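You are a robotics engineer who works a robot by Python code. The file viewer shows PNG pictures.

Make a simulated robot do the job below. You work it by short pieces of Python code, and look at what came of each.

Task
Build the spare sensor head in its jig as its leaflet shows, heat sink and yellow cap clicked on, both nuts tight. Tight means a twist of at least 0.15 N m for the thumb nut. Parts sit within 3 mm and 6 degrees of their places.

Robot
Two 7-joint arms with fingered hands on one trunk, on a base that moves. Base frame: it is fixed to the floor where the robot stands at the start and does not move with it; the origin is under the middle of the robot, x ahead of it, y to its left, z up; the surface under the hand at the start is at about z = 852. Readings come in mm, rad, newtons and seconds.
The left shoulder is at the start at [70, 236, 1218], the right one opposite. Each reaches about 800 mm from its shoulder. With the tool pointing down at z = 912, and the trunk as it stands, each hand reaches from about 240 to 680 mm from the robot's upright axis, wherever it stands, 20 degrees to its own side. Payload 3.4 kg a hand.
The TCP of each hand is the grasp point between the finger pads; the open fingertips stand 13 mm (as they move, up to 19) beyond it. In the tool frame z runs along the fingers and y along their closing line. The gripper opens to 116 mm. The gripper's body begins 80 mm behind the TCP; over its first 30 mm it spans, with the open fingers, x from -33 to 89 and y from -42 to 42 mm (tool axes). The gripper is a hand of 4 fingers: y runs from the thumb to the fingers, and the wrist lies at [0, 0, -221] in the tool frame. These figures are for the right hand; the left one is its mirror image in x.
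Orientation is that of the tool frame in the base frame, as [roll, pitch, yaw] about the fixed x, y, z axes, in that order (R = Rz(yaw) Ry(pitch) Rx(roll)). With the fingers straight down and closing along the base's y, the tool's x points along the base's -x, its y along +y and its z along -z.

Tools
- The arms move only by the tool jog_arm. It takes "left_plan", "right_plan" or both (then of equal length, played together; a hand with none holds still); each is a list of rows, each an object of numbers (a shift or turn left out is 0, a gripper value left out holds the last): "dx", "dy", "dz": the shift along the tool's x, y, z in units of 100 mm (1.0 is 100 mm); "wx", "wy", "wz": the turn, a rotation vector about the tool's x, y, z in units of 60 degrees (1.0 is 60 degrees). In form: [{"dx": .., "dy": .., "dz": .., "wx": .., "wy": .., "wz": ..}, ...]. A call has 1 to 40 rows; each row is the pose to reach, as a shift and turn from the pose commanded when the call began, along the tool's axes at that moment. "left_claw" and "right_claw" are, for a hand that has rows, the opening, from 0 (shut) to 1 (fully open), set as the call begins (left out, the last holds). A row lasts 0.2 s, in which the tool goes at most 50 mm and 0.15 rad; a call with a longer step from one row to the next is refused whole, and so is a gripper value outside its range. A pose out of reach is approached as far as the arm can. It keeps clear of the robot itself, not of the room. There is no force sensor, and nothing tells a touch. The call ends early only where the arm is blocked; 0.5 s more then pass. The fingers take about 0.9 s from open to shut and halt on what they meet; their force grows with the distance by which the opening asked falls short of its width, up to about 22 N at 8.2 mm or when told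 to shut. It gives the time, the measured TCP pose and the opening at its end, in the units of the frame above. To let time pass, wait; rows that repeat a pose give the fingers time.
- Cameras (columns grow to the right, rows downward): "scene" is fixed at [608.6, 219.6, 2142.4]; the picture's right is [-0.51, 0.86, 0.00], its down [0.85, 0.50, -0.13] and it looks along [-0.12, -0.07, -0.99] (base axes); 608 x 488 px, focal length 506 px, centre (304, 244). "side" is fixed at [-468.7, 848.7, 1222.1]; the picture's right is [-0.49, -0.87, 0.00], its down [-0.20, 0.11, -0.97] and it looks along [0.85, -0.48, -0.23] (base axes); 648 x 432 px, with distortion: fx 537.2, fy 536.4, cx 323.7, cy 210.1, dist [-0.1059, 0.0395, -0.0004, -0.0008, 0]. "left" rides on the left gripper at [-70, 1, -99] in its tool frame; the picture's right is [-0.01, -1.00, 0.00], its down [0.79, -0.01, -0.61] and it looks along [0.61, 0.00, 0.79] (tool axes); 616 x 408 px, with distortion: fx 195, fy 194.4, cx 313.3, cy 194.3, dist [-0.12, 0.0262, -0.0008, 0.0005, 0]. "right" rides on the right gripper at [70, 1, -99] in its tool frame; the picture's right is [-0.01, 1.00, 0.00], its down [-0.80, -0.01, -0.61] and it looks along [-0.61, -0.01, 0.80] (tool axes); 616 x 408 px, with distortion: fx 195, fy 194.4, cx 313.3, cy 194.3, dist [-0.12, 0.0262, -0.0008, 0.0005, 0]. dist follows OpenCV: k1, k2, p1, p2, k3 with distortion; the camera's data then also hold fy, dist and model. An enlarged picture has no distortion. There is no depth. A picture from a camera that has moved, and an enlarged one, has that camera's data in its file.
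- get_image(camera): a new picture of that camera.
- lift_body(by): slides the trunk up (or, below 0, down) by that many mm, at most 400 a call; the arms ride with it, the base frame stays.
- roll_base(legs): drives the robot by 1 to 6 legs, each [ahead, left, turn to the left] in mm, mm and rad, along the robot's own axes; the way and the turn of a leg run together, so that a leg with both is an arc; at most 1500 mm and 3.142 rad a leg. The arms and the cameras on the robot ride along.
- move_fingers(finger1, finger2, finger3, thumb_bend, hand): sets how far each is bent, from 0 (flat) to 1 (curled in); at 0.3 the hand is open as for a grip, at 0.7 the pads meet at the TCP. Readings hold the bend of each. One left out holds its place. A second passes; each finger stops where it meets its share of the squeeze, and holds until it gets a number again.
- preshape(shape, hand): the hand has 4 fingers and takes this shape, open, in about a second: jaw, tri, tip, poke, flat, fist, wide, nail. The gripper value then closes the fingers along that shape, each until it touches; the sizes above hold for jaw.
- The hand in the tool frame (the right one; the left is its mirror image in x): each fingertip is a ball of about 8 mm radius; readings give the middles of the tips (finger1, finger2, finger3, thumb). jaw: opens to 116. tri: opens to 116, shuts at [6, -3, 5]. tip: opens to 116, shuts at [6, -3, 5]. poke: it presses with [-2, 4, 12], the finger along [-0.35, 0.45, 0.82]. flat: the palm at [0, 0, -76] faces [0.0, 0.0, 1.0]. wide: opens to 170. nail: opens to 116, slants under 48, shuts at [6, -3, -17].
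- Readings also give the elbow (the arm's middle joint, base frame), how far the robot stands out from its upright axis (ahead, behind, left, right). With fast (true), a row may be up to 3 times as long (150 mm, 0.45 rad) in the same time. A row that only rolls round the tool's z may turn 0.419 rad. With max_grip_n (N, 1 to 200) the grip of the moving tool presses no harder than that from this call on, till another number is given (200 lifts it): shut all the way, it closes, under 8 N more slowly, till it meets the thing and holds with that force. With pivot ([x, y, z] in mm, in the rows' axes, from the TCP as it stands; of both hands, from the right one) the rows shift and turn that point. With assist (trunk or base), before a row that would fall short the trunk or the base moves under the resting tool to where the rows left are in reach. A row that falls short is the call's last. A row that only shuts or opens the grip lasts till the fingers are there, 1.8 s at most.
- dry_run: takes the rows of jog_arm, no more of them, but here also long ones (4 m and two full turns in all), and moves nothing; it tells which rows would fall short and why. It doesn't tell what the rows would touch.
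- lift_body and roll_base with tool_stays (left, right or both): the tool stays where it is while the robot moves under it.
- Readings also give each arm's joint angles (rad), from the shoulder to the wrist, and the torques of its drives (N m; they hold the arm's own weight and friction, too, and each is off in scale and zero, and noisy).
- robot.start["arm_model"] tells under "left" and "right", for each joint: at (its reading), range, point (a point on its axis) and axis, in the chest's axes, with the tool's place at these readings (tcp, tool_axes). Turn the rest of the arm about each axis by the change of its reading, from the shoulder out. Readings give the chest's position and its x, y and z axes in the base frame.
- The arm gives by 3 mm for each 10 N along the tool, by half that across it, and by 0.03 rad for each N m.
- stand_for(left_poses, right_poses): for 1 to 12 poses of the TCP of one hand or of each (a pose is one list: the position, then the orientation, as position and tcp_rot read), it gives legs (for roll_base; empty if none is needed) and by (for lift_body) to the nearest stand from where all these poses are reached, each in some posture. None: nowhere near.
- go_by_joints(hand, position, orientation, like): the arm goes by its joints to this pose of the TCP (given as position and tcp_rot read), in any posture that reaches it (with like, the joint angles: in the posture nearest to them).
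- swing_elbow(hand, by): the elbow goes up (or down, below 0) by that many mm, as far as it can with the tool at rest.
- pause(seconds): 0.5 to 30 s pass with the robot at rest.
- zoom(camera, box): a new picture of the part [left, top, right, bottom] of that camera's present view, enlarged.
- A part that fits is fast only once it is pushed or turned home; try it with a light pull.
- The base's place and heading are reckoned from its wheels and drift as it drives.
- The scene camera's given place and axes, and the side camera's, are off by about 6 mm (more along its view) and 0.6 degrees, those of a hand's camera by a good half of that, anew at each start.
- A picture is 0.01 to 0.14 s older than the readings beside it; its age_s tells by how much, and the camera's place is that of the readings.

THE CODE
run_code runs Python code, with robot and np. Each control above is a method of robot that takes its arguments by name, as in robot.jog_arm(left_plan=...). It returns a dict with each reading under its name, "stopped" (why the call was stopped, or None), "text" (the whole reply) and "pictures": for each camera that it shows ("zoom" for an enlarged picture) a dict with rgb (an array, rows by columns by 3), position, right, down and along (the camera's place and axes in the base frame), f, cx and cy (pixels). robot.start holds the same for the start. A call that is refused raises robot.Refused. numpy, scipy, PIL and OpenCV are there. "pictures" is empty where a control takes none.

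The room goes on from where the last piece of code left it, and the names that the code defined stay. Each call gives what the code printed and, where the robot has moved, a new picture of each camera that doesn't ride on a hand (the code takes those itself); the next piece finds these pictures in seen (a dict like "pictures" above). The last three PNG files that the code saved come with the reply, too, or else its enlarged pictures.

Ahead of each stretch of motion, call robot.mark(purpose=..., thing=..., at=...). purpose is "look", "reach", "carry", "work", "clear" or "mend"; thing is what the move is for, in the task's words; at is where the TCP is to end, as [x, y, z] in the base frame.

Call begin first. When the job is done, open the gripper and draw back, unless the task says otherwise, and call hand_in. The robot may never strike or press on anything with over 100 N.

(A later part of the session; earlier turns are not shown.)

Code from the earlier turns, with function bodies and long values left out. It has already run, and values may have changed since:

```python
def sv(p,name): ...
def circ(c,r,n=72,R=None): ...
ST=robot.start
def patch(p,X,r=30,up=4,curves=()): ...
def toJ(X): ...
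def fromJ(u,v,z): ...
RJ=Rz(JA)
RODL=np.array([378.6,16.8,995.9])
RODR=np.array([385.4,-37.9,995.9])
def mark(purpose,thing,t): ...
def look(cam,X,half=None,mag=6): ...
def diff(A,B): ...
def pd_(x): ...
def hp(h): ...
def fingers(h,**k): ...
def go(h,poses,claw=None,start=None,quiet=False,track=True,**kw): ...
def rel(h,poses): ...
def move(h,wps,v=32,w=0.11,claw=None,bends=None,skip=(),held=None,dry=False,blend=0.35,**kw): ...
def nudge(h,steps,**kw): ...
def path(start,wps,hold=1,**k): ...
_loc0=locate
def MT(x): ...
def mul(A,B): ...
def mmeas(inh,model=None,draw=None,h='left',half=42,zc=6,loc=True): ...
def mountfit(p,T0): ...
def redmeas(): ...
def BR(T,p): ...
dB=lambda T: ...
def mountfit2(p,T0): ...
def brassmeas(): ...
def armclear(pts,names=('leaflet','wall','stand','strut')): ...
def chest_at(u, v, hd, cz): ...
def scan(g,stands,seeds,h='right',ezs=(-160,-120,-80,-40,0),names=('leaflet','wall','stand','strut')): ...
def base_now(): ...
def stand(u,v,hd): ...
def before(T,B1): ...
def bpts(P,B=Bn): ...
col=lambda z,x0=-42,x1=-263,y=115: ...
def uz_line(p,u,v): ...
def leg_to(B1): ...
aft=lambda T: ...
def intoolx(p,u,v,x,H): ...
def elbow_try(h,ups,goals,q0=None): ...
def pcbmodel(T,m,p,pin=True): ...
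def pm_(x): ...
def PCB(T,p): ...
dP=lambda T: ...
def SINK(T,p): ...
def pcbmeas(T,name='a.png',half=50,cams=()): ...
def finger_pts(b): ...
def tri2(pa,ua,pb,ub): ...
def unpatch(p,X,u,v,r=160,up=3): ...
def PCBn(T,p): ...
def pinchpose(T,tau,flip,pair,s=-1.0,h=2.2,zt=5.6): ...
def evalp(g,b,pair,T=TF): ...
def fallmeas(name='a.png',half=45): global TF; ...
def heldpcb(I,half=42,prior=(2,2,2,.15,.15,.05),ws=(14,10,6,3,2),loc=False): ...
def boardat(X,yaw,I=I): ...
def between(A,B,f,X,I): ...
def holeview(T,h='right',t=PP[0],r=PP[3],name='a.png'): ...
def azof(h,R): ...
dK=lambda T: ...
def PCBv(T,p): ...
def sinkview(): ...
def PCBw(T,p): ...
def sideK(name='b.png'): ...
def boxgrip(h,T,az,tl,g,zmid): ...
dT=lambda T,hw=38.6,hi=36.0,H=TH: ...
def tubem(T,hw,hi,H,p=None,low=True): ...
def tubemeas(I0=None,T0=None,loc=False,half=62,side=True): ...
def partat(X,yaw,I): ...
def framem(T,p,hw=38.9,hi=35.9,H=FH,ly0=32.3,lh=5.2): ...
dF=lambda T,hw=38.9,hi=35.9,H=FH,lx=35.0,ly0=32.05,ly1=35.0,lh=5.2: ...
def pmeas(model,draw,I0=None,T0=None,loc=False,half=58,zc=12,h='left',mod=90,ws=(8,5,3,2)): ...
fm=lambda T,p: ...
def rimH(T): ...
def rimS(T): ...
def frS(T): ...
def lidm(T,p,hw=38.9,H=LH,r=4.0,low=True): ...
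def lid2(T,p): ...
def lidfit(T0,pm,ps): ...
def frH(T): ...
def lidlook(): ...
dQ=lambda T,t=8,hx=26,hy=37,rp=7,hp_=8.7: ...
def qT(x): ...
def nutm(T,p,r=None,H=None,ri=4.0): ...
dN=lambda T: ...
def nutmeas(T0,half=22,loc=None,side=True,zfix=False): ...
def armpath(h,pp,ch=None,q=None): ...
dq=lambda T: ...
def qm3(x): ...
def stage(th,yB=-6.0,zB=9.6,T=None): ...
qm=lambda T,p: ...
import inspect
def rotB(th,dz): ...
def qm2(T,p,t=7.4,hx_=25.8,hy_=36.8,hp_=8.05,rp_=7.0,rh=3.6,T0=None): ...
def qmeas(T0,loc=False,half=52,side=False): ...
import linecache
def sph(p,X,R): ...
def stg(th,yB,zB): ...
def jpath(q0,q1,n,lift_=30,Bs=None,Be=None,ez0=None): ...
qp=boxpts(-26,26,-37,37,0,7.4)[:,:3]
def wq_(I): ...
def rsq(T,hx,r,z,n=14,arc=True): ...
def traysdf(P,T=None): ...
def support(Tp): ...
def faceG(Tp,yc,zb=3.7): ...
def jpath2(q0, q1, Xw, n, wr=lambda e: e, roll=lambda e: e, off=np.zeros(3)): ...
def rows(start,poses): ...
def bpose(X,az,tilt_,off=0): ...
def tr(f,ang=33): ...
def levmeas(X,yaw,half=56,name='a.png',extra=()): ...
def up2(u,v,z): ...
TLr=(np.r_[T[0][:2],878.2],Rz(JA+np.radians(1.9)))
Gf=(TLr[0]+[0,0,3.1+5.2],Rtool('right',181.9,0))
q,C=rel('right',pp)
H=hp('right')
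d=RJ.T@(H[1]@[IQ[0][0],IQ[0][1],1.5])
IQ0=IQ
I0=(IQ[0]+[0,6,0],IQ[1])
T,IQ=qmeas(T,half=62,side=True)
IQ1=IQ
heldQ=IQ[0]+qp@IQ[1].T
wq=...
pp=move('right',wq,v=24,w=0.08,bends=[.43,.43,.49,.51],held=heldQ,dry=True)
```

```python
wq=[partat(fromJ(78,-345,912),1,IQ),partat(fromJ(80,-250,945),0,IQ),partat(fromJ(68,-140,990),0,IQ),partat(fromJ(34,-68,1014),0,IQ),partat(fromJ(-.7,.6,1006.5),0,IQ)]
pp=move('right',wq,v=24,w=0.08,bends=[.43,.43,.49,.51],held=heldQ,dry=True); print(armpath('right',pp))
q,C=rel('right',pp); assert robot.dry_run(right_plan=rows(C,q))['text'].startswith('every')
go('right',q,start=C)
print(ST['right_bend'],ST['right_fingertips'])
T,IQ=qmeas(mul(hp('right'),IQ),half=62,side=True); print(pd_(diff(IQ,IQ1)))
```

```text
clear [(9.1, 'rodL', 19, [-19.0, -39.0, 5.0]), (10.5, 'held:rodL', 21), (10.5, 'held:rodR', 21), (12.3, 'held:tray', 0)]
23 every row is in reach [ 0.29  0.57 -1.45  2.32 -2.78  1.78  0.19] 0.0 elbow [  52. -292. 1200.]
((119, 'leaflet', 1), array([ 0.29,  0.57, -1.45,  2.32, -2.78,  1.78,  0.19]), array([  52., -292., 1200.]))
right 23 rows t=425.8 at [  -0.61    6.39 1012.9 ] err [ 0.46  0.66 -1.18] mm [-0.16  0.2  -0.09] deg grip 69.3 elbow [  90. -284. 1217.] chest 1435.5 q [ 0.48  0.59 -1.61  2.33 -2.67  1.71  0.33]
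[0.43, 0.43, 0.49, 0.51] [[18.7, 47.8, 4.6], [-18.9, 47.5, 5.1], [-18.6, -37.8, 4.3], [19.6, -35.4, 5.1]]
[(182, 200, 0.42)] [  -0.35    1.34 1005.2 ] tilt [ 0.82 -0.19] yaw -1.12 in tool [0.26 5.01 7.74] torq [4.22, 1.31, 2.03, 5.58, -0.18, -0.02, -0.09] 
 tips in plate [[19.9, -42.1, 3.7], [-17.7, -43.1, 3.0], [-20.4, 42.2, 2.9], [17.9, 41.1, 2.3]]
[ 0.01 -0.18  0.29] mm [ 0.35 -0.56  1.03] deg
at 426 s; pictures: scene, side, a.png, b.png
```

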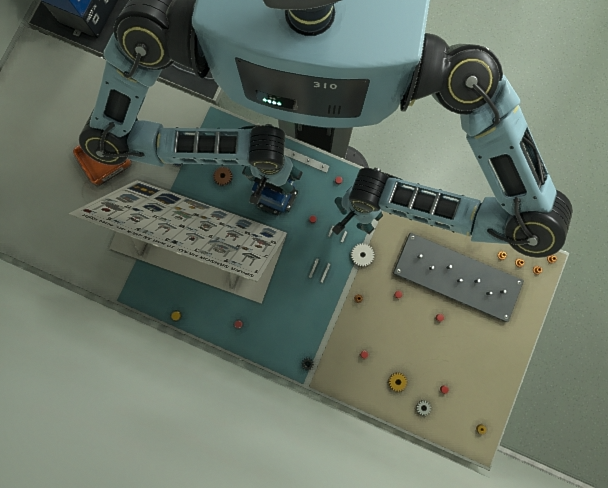

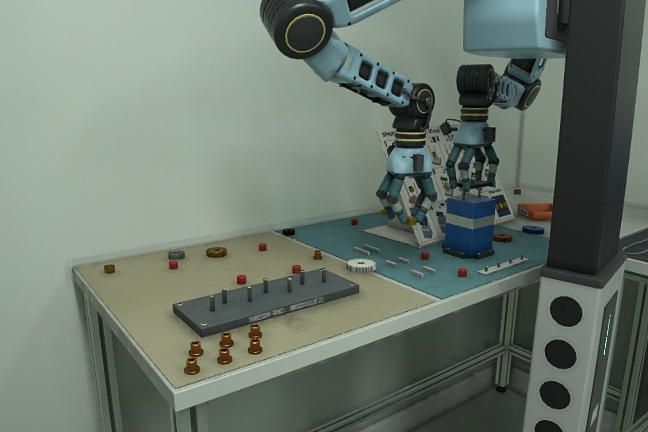

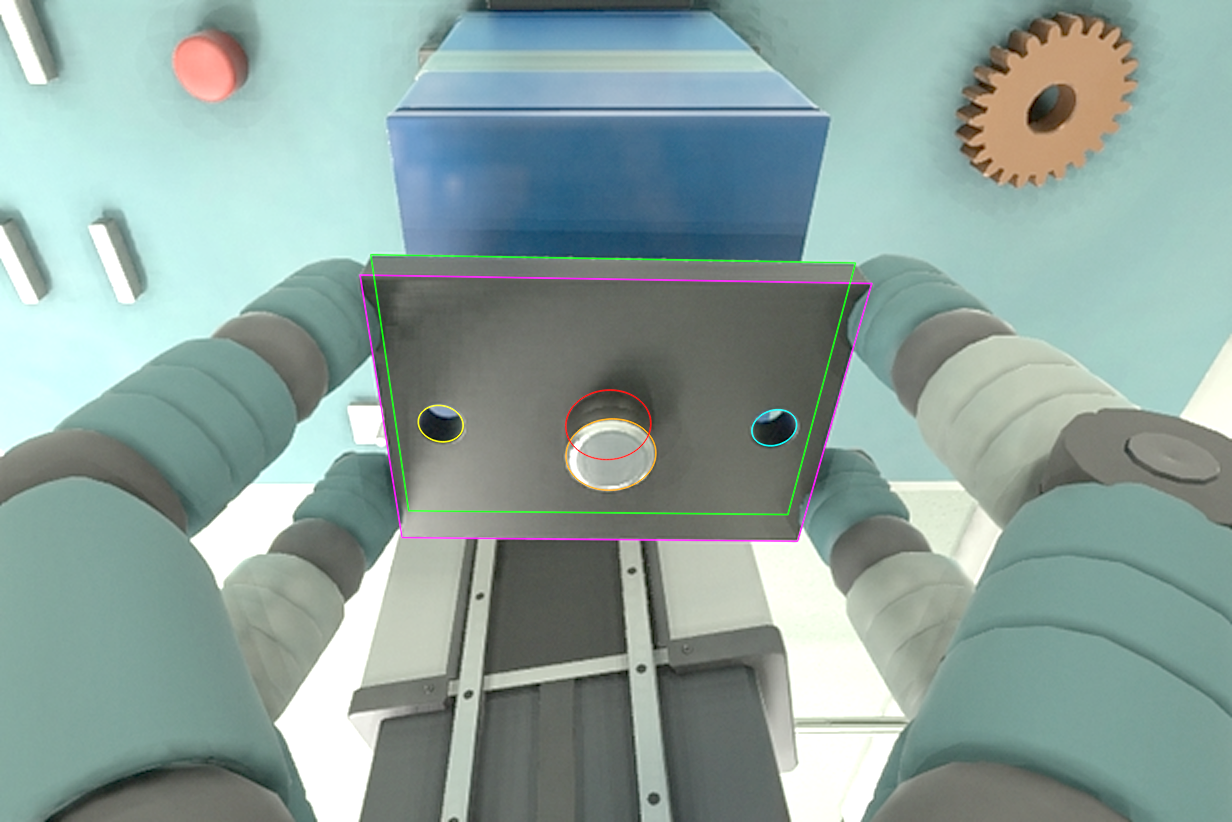

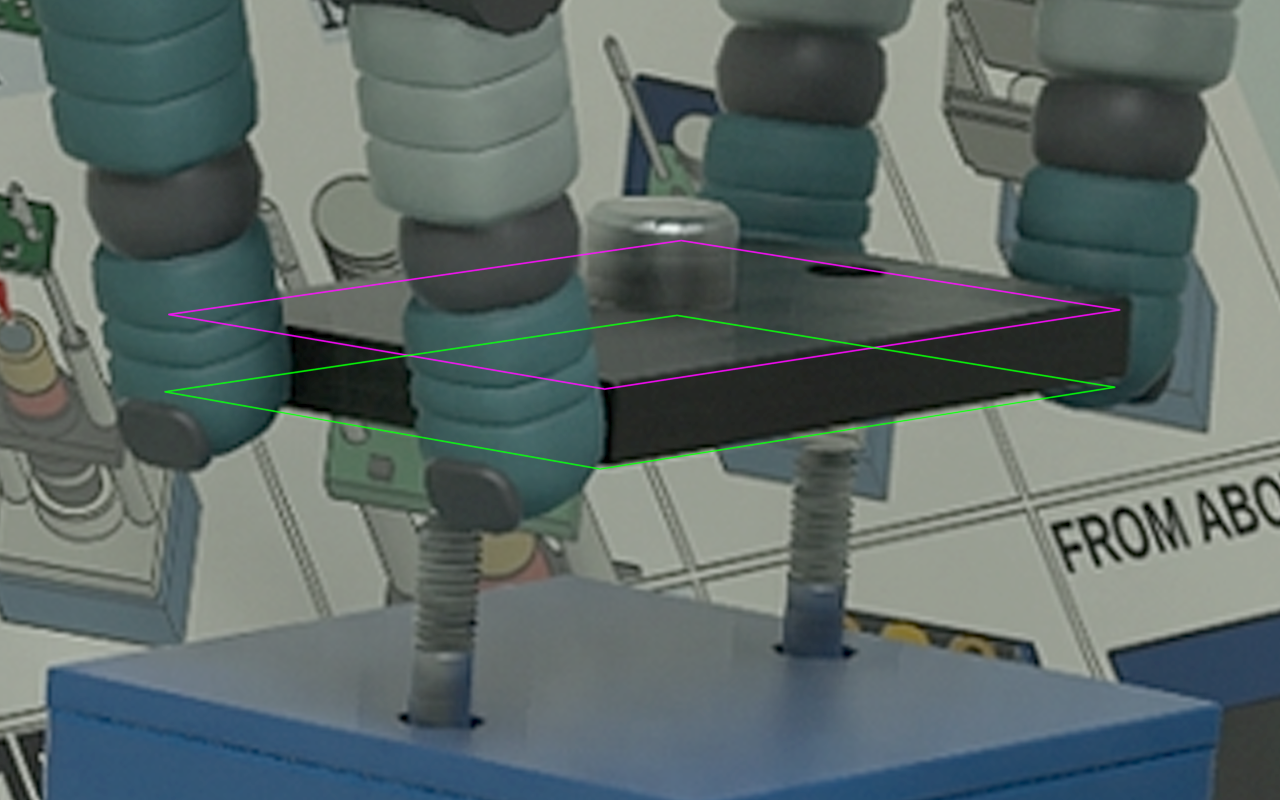

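```python
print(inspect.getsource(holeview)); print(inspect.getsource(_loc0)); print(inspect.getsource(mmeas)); print(toJ(np.r_[RODL[:2],0]),toJ(np.r_[RODR[:2],0]))
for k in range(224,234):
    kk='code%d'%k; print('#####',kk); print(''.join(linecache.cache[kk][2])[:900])
T,IQ=qmeas(T,loc=True,half=62,side=True)
```

```text
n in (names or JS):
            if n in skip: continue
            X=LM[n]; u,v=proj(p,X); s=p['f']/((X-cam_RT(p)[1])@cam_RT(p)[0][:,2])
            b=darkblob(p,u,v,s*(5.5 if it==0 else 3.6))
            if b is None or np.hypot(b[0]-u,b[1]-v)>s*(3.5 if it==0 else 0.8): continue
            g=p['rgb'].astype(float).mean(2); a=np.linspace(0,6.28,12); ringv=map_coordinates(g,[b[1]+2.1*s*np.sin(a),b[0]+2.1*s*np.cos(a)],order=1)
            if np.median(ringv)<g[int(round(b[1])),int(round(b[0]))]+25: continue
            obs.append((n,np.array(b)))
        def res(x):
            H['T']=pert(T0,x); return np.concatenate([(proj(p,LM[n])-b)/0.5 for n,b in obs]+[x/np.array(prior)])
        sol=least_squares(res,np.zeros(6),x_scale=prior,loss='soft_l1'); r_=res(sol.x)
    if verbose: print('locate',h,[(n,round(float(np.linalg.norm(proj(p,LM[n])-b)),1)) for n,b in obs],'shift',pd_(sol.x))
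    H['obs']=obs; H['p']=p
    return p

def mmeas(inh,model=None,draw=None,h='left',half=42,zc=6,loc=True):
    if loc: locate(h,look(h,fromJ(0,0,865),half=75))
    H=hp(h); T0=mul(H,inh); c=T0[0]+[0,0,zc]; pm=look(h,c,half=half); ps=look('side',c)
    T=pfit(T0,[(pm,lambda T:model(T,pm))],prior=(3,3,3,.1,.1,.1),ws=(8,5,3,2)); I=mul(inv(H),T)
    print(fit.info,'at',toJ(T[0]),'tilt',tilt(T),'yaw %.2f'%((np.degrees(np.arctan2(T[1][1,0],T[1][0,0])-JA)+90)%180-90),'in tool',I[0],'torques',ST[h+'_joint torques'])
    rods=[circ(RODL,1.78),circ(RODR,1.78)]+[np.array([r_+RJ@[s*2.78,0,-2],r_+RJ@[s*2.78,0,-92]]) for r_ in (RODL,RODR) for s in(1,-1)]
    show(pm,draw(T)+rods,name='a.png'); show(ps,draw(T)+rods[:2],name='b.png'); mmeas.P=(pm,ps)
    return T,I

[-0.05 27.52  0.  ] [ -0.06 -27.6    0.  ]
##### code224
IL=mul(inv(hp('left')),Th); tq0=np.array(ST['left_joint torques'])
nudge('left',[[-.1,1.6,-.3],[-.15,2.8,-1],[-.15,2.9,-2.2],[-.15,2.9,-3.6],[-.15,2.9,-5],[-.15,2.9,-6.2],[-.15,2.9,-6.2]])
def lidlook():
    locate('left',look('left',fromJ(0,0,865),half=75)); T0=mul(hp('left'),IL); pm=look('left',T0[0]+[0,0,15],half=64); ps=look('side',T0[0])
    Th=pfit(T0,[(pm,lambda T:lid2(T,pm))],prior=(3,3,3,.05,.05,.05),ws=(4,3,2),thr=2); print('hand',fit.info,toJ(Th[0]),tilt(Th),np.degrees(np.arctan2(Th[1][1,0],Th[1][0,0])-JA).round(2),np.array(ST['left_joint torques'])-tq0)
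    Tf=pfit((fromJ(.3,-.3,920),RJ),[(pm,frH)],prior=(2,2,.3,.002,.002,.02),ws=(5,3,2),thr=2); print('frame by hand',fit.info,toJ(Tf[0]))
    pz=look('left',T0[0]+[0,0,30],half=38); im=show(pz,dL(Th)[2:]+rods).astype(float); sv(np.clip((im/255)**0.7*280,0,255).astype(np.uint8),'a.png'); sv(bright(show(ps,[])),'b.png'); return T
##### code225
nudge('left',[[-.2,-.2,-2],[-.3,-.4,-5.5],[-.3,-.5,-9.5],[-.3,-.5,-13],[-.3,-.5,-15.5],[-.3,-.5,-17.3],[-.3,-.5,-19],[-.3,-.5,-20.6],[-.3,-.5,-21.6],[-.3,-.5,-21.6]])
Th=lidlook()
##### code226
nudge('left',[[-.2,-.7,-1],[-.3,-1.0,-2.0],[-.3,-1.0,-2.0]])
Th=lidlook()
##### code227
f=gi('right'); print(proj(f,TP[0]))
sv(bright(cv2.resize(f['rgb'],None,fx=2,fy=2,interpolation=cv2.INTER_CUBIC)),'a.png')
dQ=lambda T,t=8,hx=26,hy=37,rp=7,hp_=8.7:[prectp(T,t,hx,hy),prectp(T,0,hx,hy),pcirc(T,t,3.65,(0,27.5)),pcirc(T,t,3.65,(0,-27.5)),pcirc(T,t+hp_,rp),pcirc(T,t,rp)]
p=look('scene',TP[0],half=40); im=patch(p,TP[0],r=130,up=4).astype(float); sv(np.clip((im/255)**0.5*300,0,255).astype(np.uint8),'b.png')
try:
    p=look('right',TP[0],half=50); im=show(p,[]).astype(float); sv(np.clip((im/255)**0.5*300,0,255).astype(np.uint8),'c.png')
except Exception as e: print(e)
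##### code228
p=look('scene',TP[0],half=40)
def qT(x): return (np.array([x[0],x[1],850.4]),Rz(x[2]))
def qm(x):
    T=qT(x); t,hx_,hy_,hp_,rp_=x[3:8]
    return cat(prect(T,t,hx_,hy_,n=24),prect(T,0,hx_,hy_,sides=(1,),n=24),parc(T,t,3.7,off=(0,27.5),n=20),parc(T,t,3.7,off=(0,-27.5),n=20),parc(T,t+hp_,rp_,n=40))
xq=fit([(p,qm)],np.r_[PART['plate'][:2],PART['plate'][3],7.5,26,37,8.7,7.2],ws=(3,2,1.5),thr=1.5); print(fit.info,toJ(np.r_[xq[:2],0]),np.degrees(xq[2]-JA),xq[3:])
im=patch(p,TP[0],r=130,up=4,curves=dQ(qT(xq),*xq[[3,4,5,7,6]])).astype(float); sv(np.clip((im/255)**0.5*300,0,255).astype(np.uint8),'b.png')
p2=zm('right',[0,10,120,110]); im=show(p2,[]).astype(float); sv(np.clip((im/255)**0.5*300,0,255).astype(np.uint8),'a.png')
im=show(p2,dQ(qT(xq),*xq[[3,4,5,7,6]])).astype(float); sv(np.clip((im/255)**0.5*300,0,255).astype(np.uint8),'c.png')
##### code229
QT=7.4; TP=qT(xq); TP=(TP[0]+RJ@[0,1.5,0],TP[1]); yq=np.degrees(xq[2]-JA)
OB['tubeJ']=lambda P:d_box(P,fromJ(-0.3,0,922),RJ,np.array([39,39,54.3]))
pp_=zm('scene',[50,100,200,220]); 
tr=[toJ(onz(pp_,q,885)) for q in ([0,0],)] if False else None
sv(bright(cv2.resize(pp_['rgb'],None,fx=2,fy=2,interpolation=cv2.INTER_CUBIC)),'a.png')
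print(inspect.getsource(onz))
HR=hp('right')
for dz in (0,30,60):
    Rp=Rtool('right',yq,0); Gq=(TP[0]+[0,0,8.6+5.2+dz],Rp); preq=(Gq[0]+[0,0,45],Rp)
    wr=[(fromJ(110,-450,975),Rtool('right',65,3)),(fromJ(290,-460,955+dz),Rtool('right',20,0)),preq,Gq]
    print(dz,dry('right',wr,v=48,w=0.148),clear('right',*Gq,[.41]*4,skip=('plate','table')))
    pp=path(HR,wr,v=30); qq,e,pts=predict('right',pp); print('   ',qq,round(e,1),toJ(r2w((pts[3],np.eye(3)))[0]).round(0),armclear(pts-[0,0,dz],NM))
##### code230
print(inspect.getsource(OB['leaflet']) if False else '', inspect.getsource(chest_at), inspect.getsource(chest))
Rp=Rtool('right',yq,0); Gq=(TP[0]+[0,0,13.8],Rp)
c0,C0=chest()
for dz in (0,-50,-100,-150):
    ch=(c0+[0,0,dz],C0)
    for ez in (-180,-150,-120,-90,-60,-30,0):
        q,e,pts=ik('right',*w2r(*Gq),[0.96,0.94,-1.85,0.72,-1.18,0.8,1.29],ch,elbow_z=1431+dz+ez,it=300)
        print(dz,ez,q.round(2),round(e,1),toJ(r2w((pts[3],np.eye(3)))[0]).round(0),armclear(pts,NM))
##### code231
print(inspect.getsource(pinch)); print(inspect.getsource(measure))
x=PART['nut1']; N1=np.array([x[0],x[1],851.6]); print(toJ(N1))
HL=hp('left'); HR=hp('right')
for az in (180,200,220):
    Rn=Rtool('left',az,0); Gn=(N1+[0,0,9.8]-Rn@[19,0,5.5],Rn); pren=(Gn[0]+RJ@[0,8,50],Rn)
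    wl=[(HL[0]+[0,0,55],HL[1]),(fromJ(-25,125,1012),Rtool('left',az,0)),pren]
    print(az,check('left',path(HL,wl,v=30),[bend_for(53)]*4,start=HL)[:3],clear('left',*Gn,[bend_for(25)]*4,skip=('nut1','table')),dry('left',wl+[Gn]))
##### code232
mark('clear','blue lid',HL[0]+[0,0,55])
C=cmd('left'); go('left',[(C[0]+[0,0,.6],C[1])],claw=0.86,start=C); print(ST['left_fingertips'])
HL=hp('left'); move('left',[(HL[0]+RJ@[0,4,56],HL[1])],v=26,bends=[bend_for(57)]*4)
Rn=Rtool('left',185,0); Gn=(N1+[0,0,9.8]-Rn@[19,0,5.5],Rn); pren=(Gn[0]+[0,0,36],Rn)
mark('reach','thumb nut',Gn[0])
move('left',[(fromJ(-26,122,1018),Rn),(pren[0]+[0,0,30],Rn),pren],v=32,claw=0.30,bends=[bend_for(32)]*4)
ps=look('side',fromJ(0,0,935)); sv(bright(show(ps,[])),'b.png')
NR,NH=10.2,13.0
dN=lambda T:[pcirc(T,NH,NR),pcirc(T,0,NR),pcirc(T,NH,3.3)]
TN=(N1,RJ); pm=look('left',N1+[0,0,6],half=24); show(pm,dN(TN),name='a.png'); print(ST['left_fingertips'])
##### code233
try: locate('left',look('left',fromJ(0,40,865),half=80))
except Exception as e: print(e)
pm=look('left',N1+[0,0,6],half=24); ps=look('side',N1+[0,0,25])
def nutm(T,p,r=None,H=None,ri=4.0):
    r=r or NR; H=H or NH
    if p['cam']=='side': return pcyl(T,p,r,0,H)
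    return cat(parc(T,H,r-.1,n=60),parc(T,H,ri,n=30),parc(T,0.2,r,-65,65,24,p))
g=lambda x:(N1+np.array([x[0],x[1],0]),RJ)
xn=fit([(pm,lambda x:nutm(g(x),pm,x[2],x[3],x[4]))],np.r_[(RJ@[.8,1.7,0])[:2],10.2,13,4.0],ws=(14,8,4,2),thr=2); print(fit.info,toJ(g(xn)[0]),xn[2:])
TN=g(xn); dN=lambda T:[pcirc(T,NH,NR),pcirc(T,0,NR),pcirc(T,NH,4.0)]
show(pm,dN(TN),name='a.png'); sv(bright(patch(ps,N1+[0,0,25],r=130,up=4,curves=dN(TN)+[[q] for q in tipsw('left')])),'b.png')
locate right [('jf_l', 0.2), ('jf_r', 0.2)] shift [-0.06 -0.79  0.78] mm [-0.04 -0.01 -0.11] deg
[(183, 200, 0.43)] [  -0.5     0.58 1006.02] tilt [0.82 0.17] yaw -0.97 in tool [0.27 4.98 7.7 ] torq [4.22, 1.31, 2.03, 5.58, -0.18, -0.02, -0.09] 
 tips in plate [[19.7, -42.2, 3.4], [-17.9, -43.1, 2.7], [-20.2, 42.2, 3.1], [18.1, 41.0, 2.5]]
at 426 s; pictures: a.png, b.png
```

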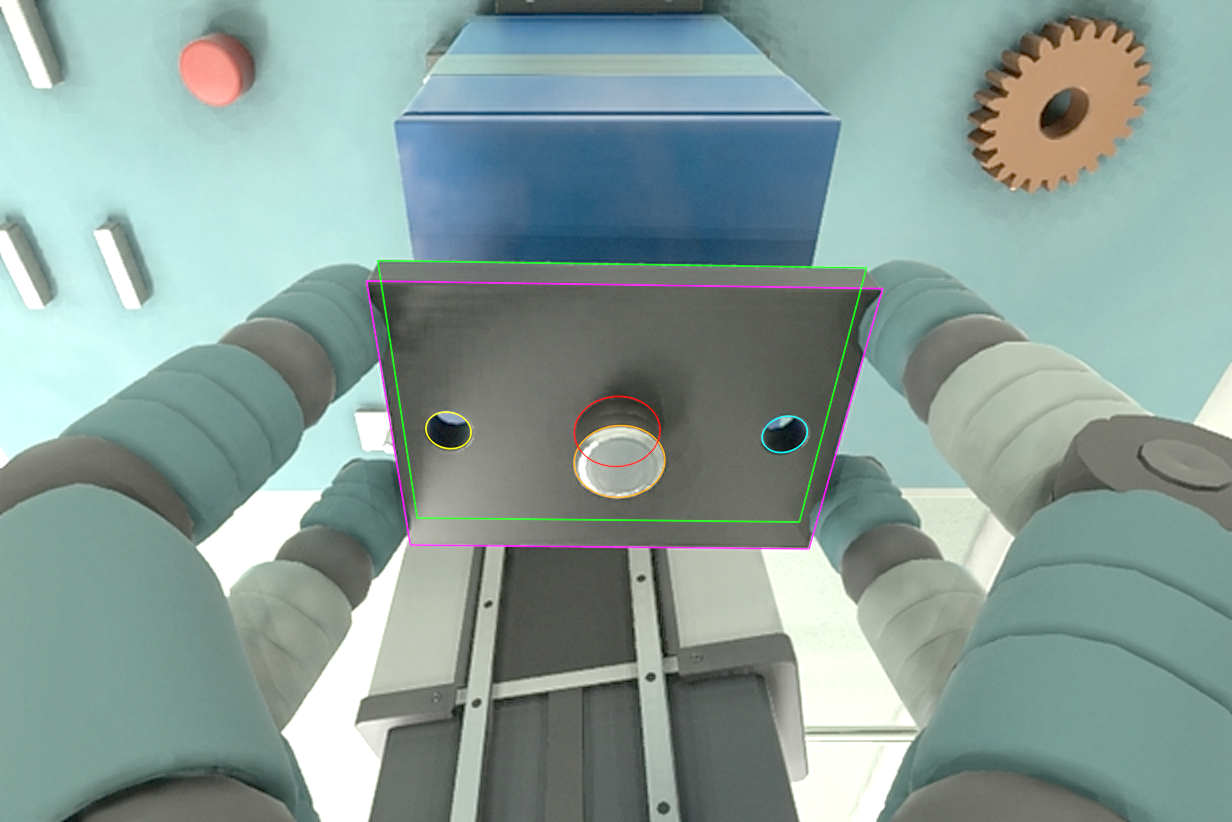

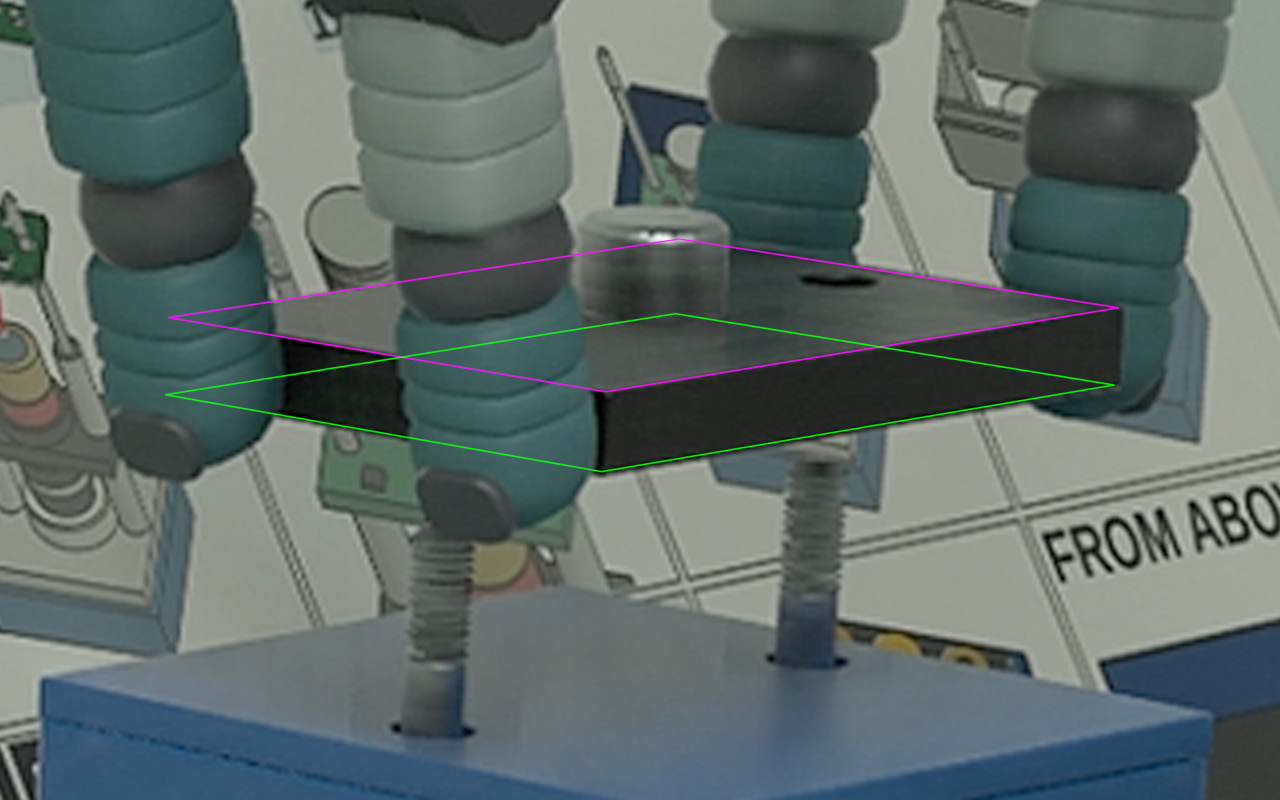

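```python
g=partat(fromJ(-.7,.7,997.6),0,IQ); tq0=np.array(ST['right_joint torques'])
move('right',[g],v=4,w=0.01)
T,IQ=qmeas(mul(hp('right'),IQ),loc=True,half=62,side=True)
RT=[np.r_[(r_+RJ@[-.72,.8,0])[:2],995.9] for r_ in (RODL,RODR)]
ims=[]
for s,r_ in zip((1,-1),RT):
    X=T[0]+T[1]@[0,27.5*s,3]; p=look('right',X,half=14)
    im=patch(p,X,r=60,up=5,curves=[circ(r_,2.0)]).astype(float); ims.append(np.clip((im/255)**0.6*290,0,255).astype(np.uint8))
sv(np.concatenate(ims,1),'c.png')
```

```text
right 6 rows t=427.2 at [  -0.83    6.87 1004.49] err [ 0.14  0.6  -0.35] mm [ 0.    0.29 -0.05] deg grip 69.3 elbow [ 100. -281. 1224.] chest 1435.5 q [ 0.53  0.58 -1.67  2.31 -2.68  1.67  0.35]
locate right [('jf_l', 0.2), ('jf_r', 0.2)] shift [-0.51 -0.85  0.46] mm [-0.04  0.01 -0.13] deg
[(181, 200, 0.44)] [ -0.97   1.09 997.27] tilt [ 0.16 -0.14] yaw -0.14 in tool [0.31 4.99 7.69] torq [3.98, 0.55, 2.3, 4.94, -0.22, -0.08, -0.11] 
 tips in plate [[19.8, -42.2, 3.4], [-17.8, -43.1, 2.7], [-20.3, 42.2, 3.1], [18.0, 41.0, 2.5]]
at 427 s; pictures: scene, side, a.png, b.png, c.png
```

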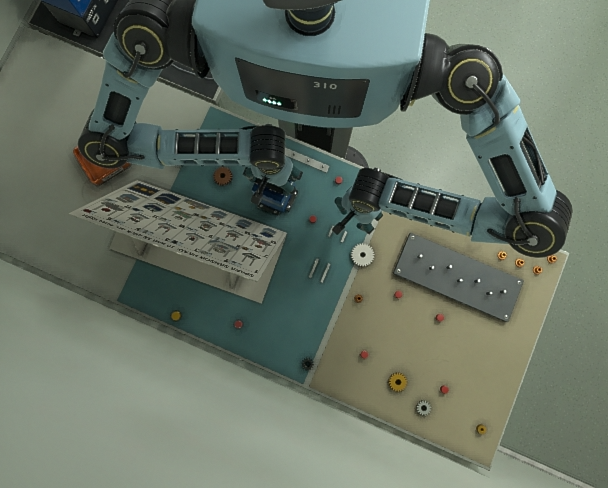

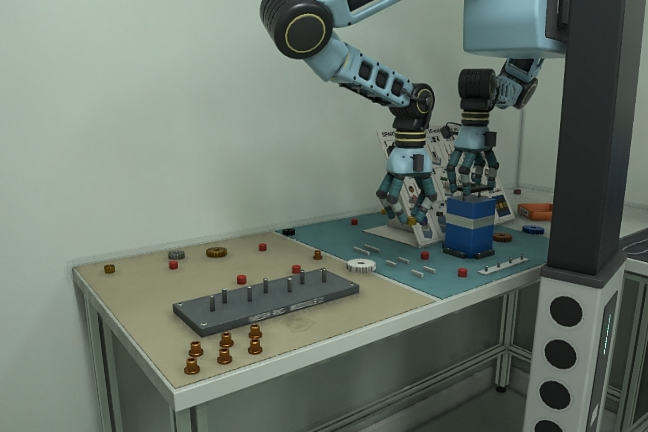

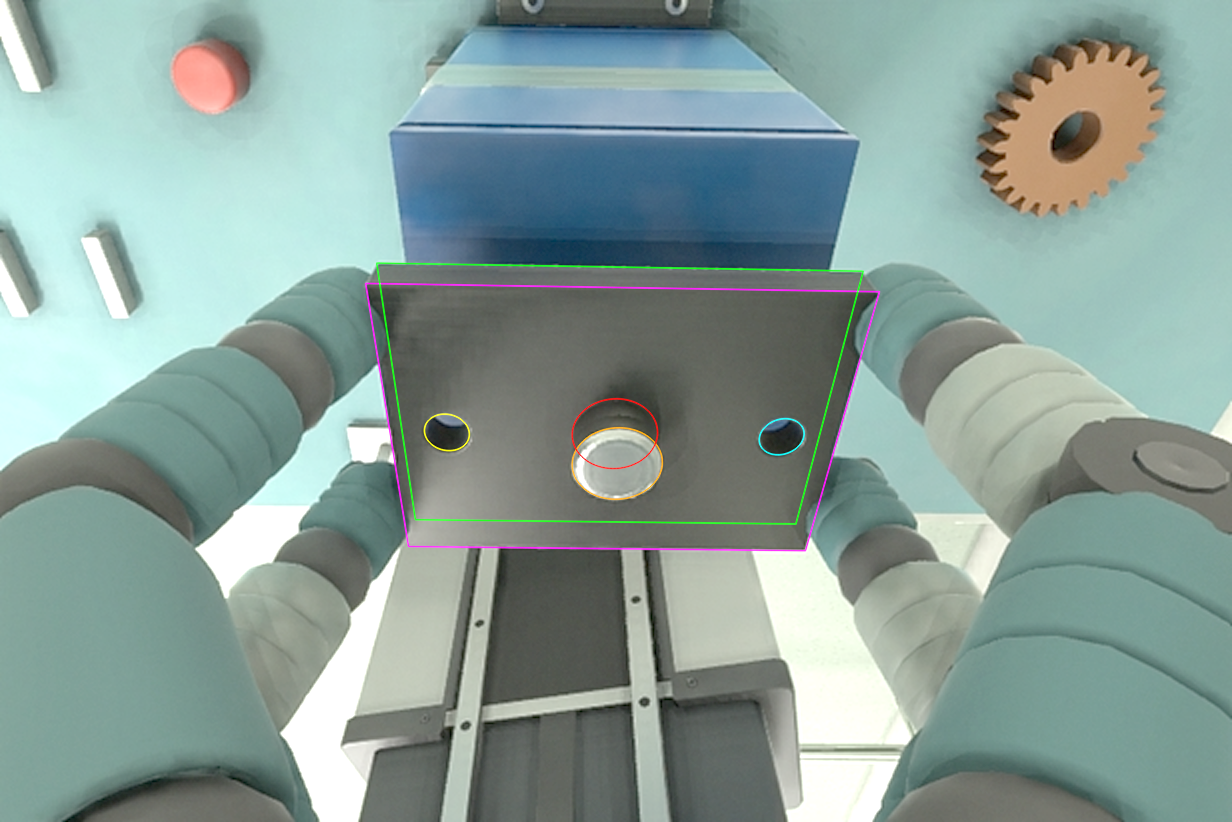

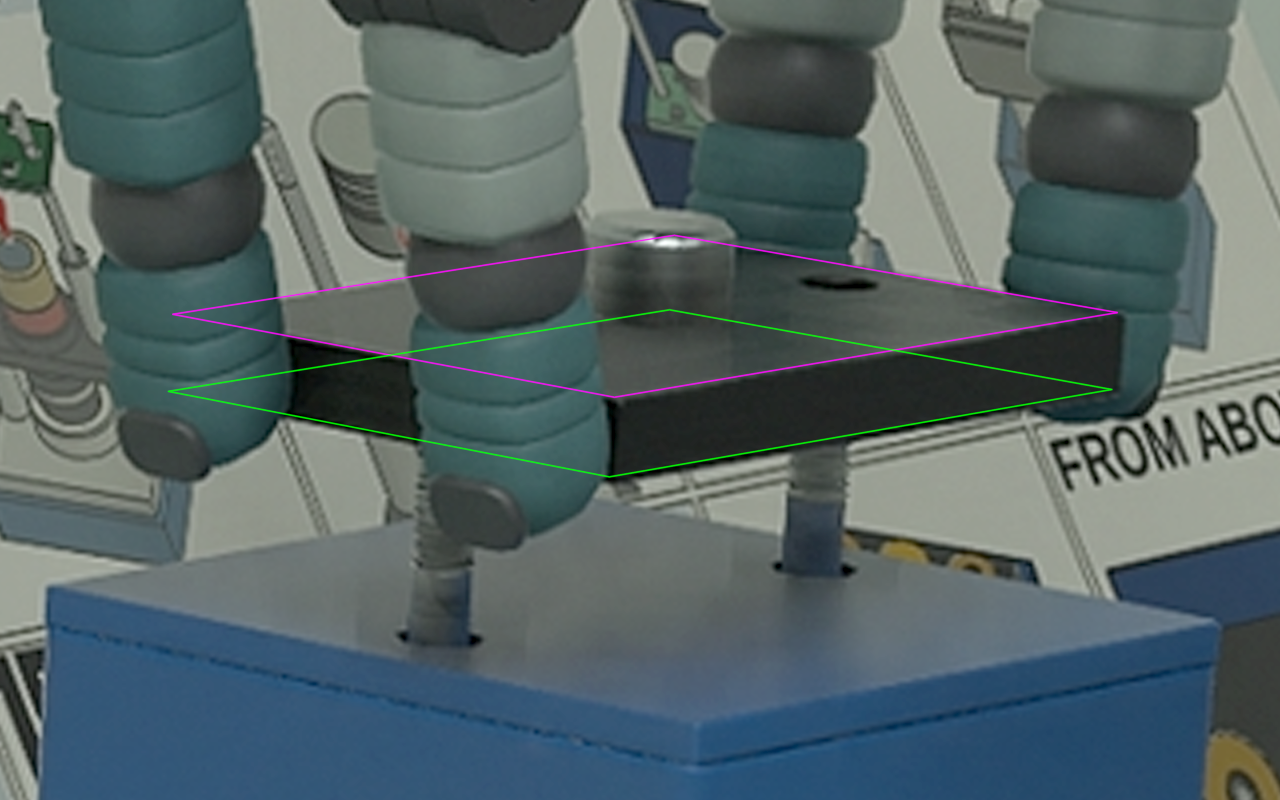

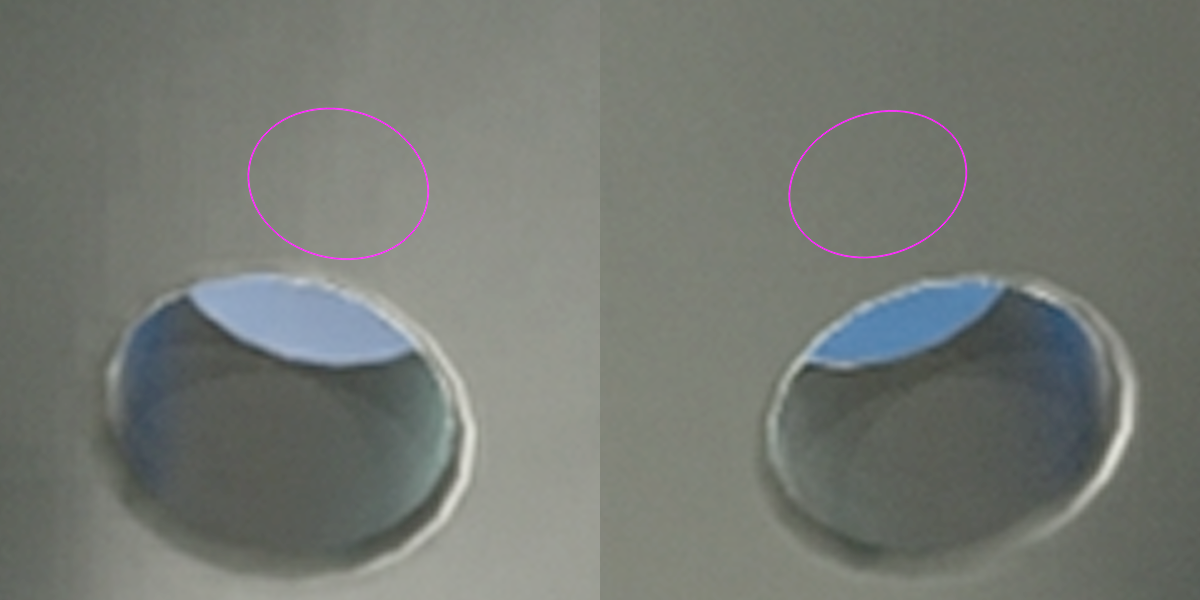

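```python
tq0=np.array(ST['right_joint torques']); IQ2=IQ
nudge('right',[[.55,0,-.3],[.55,0,-1.2],[.55,0,-2.4],[.55,0,-3.6],[.55,0,-4.8],[.55,0,-4.8]])
T,IQ=qmeas(mul(hp('right'),IQ),loc=True,half=62,side=True); print(pd_(diff(IQ,IQ2)),np.array(ST['right_joint torques'])-tq0)
def holes():
    ims=[]
    for s,r_ in zip((1,-1),RT):
        X=T[0]+T[1]@[0,27.5*s,5]; p=look('right',X,half=14)
        im=patch(p,X,r=60,up=5,curves=[circ(r_,2.0)]).astype(float); ims.append(np.clip((im/255)**0.6*290,0,255).astype(np.uint8))
    sv(np.concatenate(ims,1),'a.png')
holes()
```

```text
right 6 rows t=428.5 at [ -0.3    5.83 999.32] err [ 0.09 -0.68 -0.61] mm [-0.    0.14 -0.08] deg grip 69.3 elbow [  97. -283. 1223.] chest 1435.5 q [ 0.52  0.59 -1.68  2.3  -2.68  1.66  0.35]
locate right [('jf_l', 0.2), ('jf_r', 0.2)] shift [-0.94 -0.34  0.8 ] mm [-0.02  0.02 -0.1 ] deg
[(178, 200, 0.46)] [ -0.86   0.63 992.42] tilt [ 0.2 -0.2] yaw -0.18 in tool [0.24 4.96 7.71] torq [3.68, 0.36, 2.45, 5.09, -0.29, -0.07, -0.06] 
 tips in plate [[19.8, -42.2, 3.5], [-17.7, -43.1, 2.8], [-20.3, 42.1, 3.0], [18.0, 41.0, 2.5]]
[-0.07 -0.03  0.03] mm [ 0.09 -0.1   0.03] deg [-0.3  -0.19  0.15  0.15 -0.07  0.01  0.05]
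at 429 s; pictures: scene, side, b.png, a.png
```

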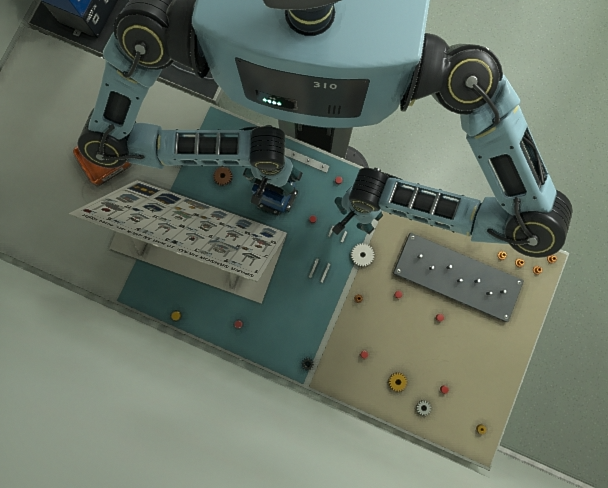

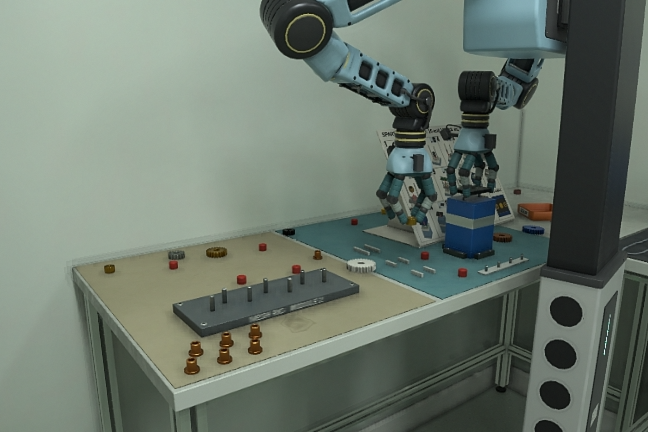

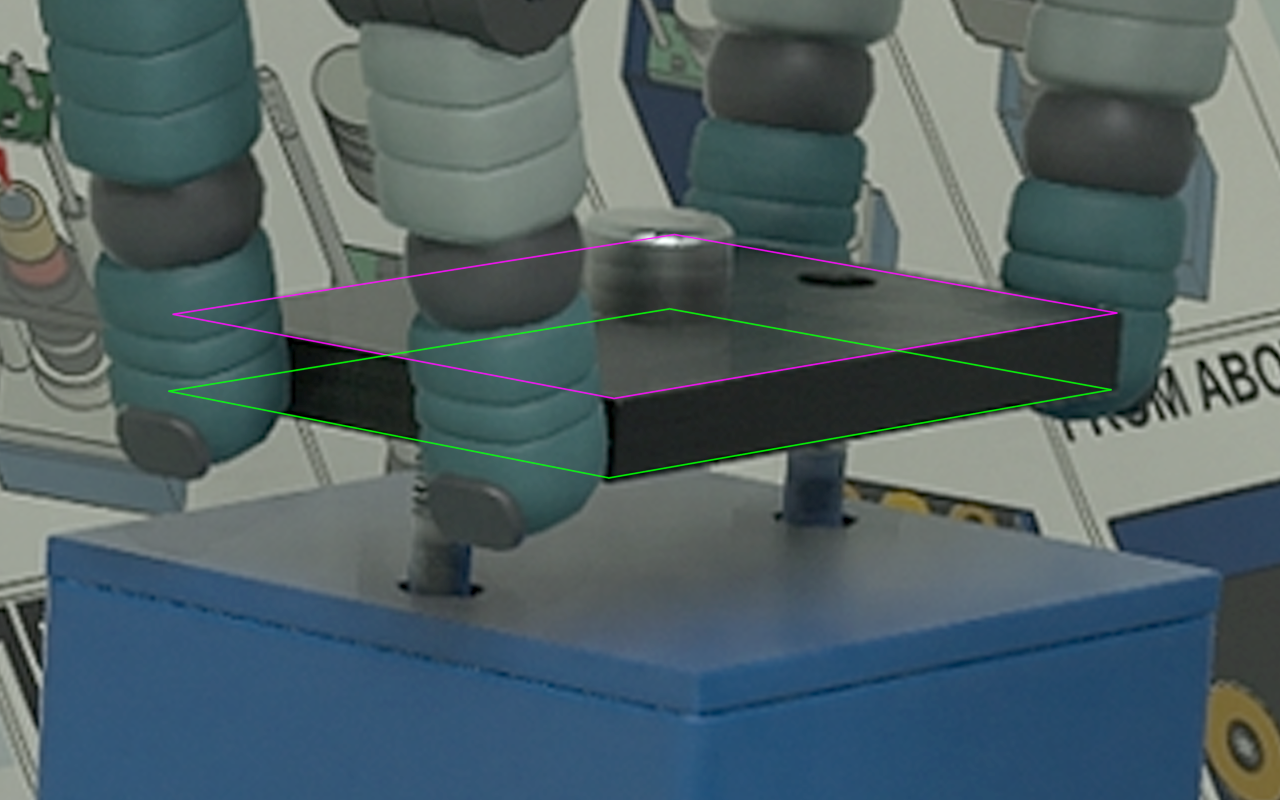

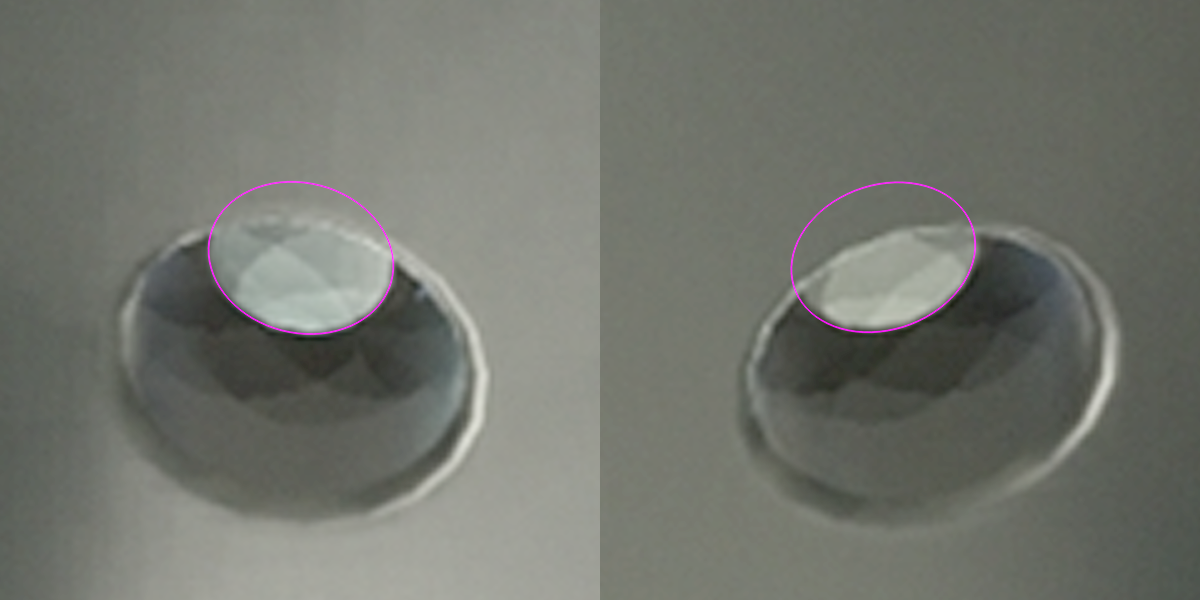

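```python
nudge('right',[[0,0,-2.5],[0,0,-6],[0,0,-9],[0,0,-11],[0,0,-12.3],[0,0,-12.3]])
T,IQ=qmeas(mul(hp('right'),IQ),loc=True,half=62); print(np.array(ST['right_joint torques'])-tq0)
mark('clear','black top plate',hp('right')[0]+[0,0,30])
fingers('right',finger1=.38,finger2=.38,finger3=.42,thumb_bend=.42)
T,IQ=qmeas((np.r_[T[0][:2],976.3],T[1]),loc=True,half=62,side=True)
```

```text
right 6 rows t=430.0 at [  0.14   5.78 988.23] err [ 0.47 -0.44  0.82] mm [-0.01  0.04 -0.04] deg grip 69.3 elbow [  96. -282. 1223.] chest 1435.5 q [ 0.52  0.59 -1.69  2.26 -2.7   1.62  0.34]
locate right [('jf_l', 0.2), ('jf_r', 0.2)] shift [-1.   -0.27  0.57] mm [-0.02  0.02 -0.09] deg
[(171, 200, 0.42)] [ -0.6    0.59 981.12] tilt [ 0.57 -0.12] yaw -0.02 in tool [0.1  5.02 7.69] torq [4.04, 0.37, 2.01, 5.02, -0.2, -0.08, -0.1] 
 tips in plate [[19.9, -42.2, 3.6], [-17.7, -43.0, 2.6], [-20.1, 42.2, 2.9], [18.2, 41.0, 2.6]]
[ 0.06 -0.18 -0.29  0.08  0.02  0.    0.01]
t 431.2 bend [0.38, 0.38, 0.42, 0.43] tips [[19.6, 54.5, 5.2], [-19.3, 55.1, 4.4], [-18.8, -49.2, 5.3], [19.2, -49.2, 4.6]] w 88.5
locate right [('jf_l', 0.2), ('jf_r', 0.2)] shift [-0.84 -0.26  0.49] mm [-0.02  0.02 -0.11] deg
[(179, 200, 0.3)] [ -0.29   1.57 977.09] tilt [-0.12 -0.03] yaw 0.28 in tool [ 0.33  4.34 11.55] torq [4.37, 0.75, 1.97, 5.2, -0.17, -0.01, -0.11] 
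 tips in plate [[20.5, -49.6, 6.6], [-18.3, -51.2, 7.3], [-20.5, 53.1, 6.0], [17.5, 54.0, 6.7]]
at 431 s; pictures: scene, side, a.png, b.png
```

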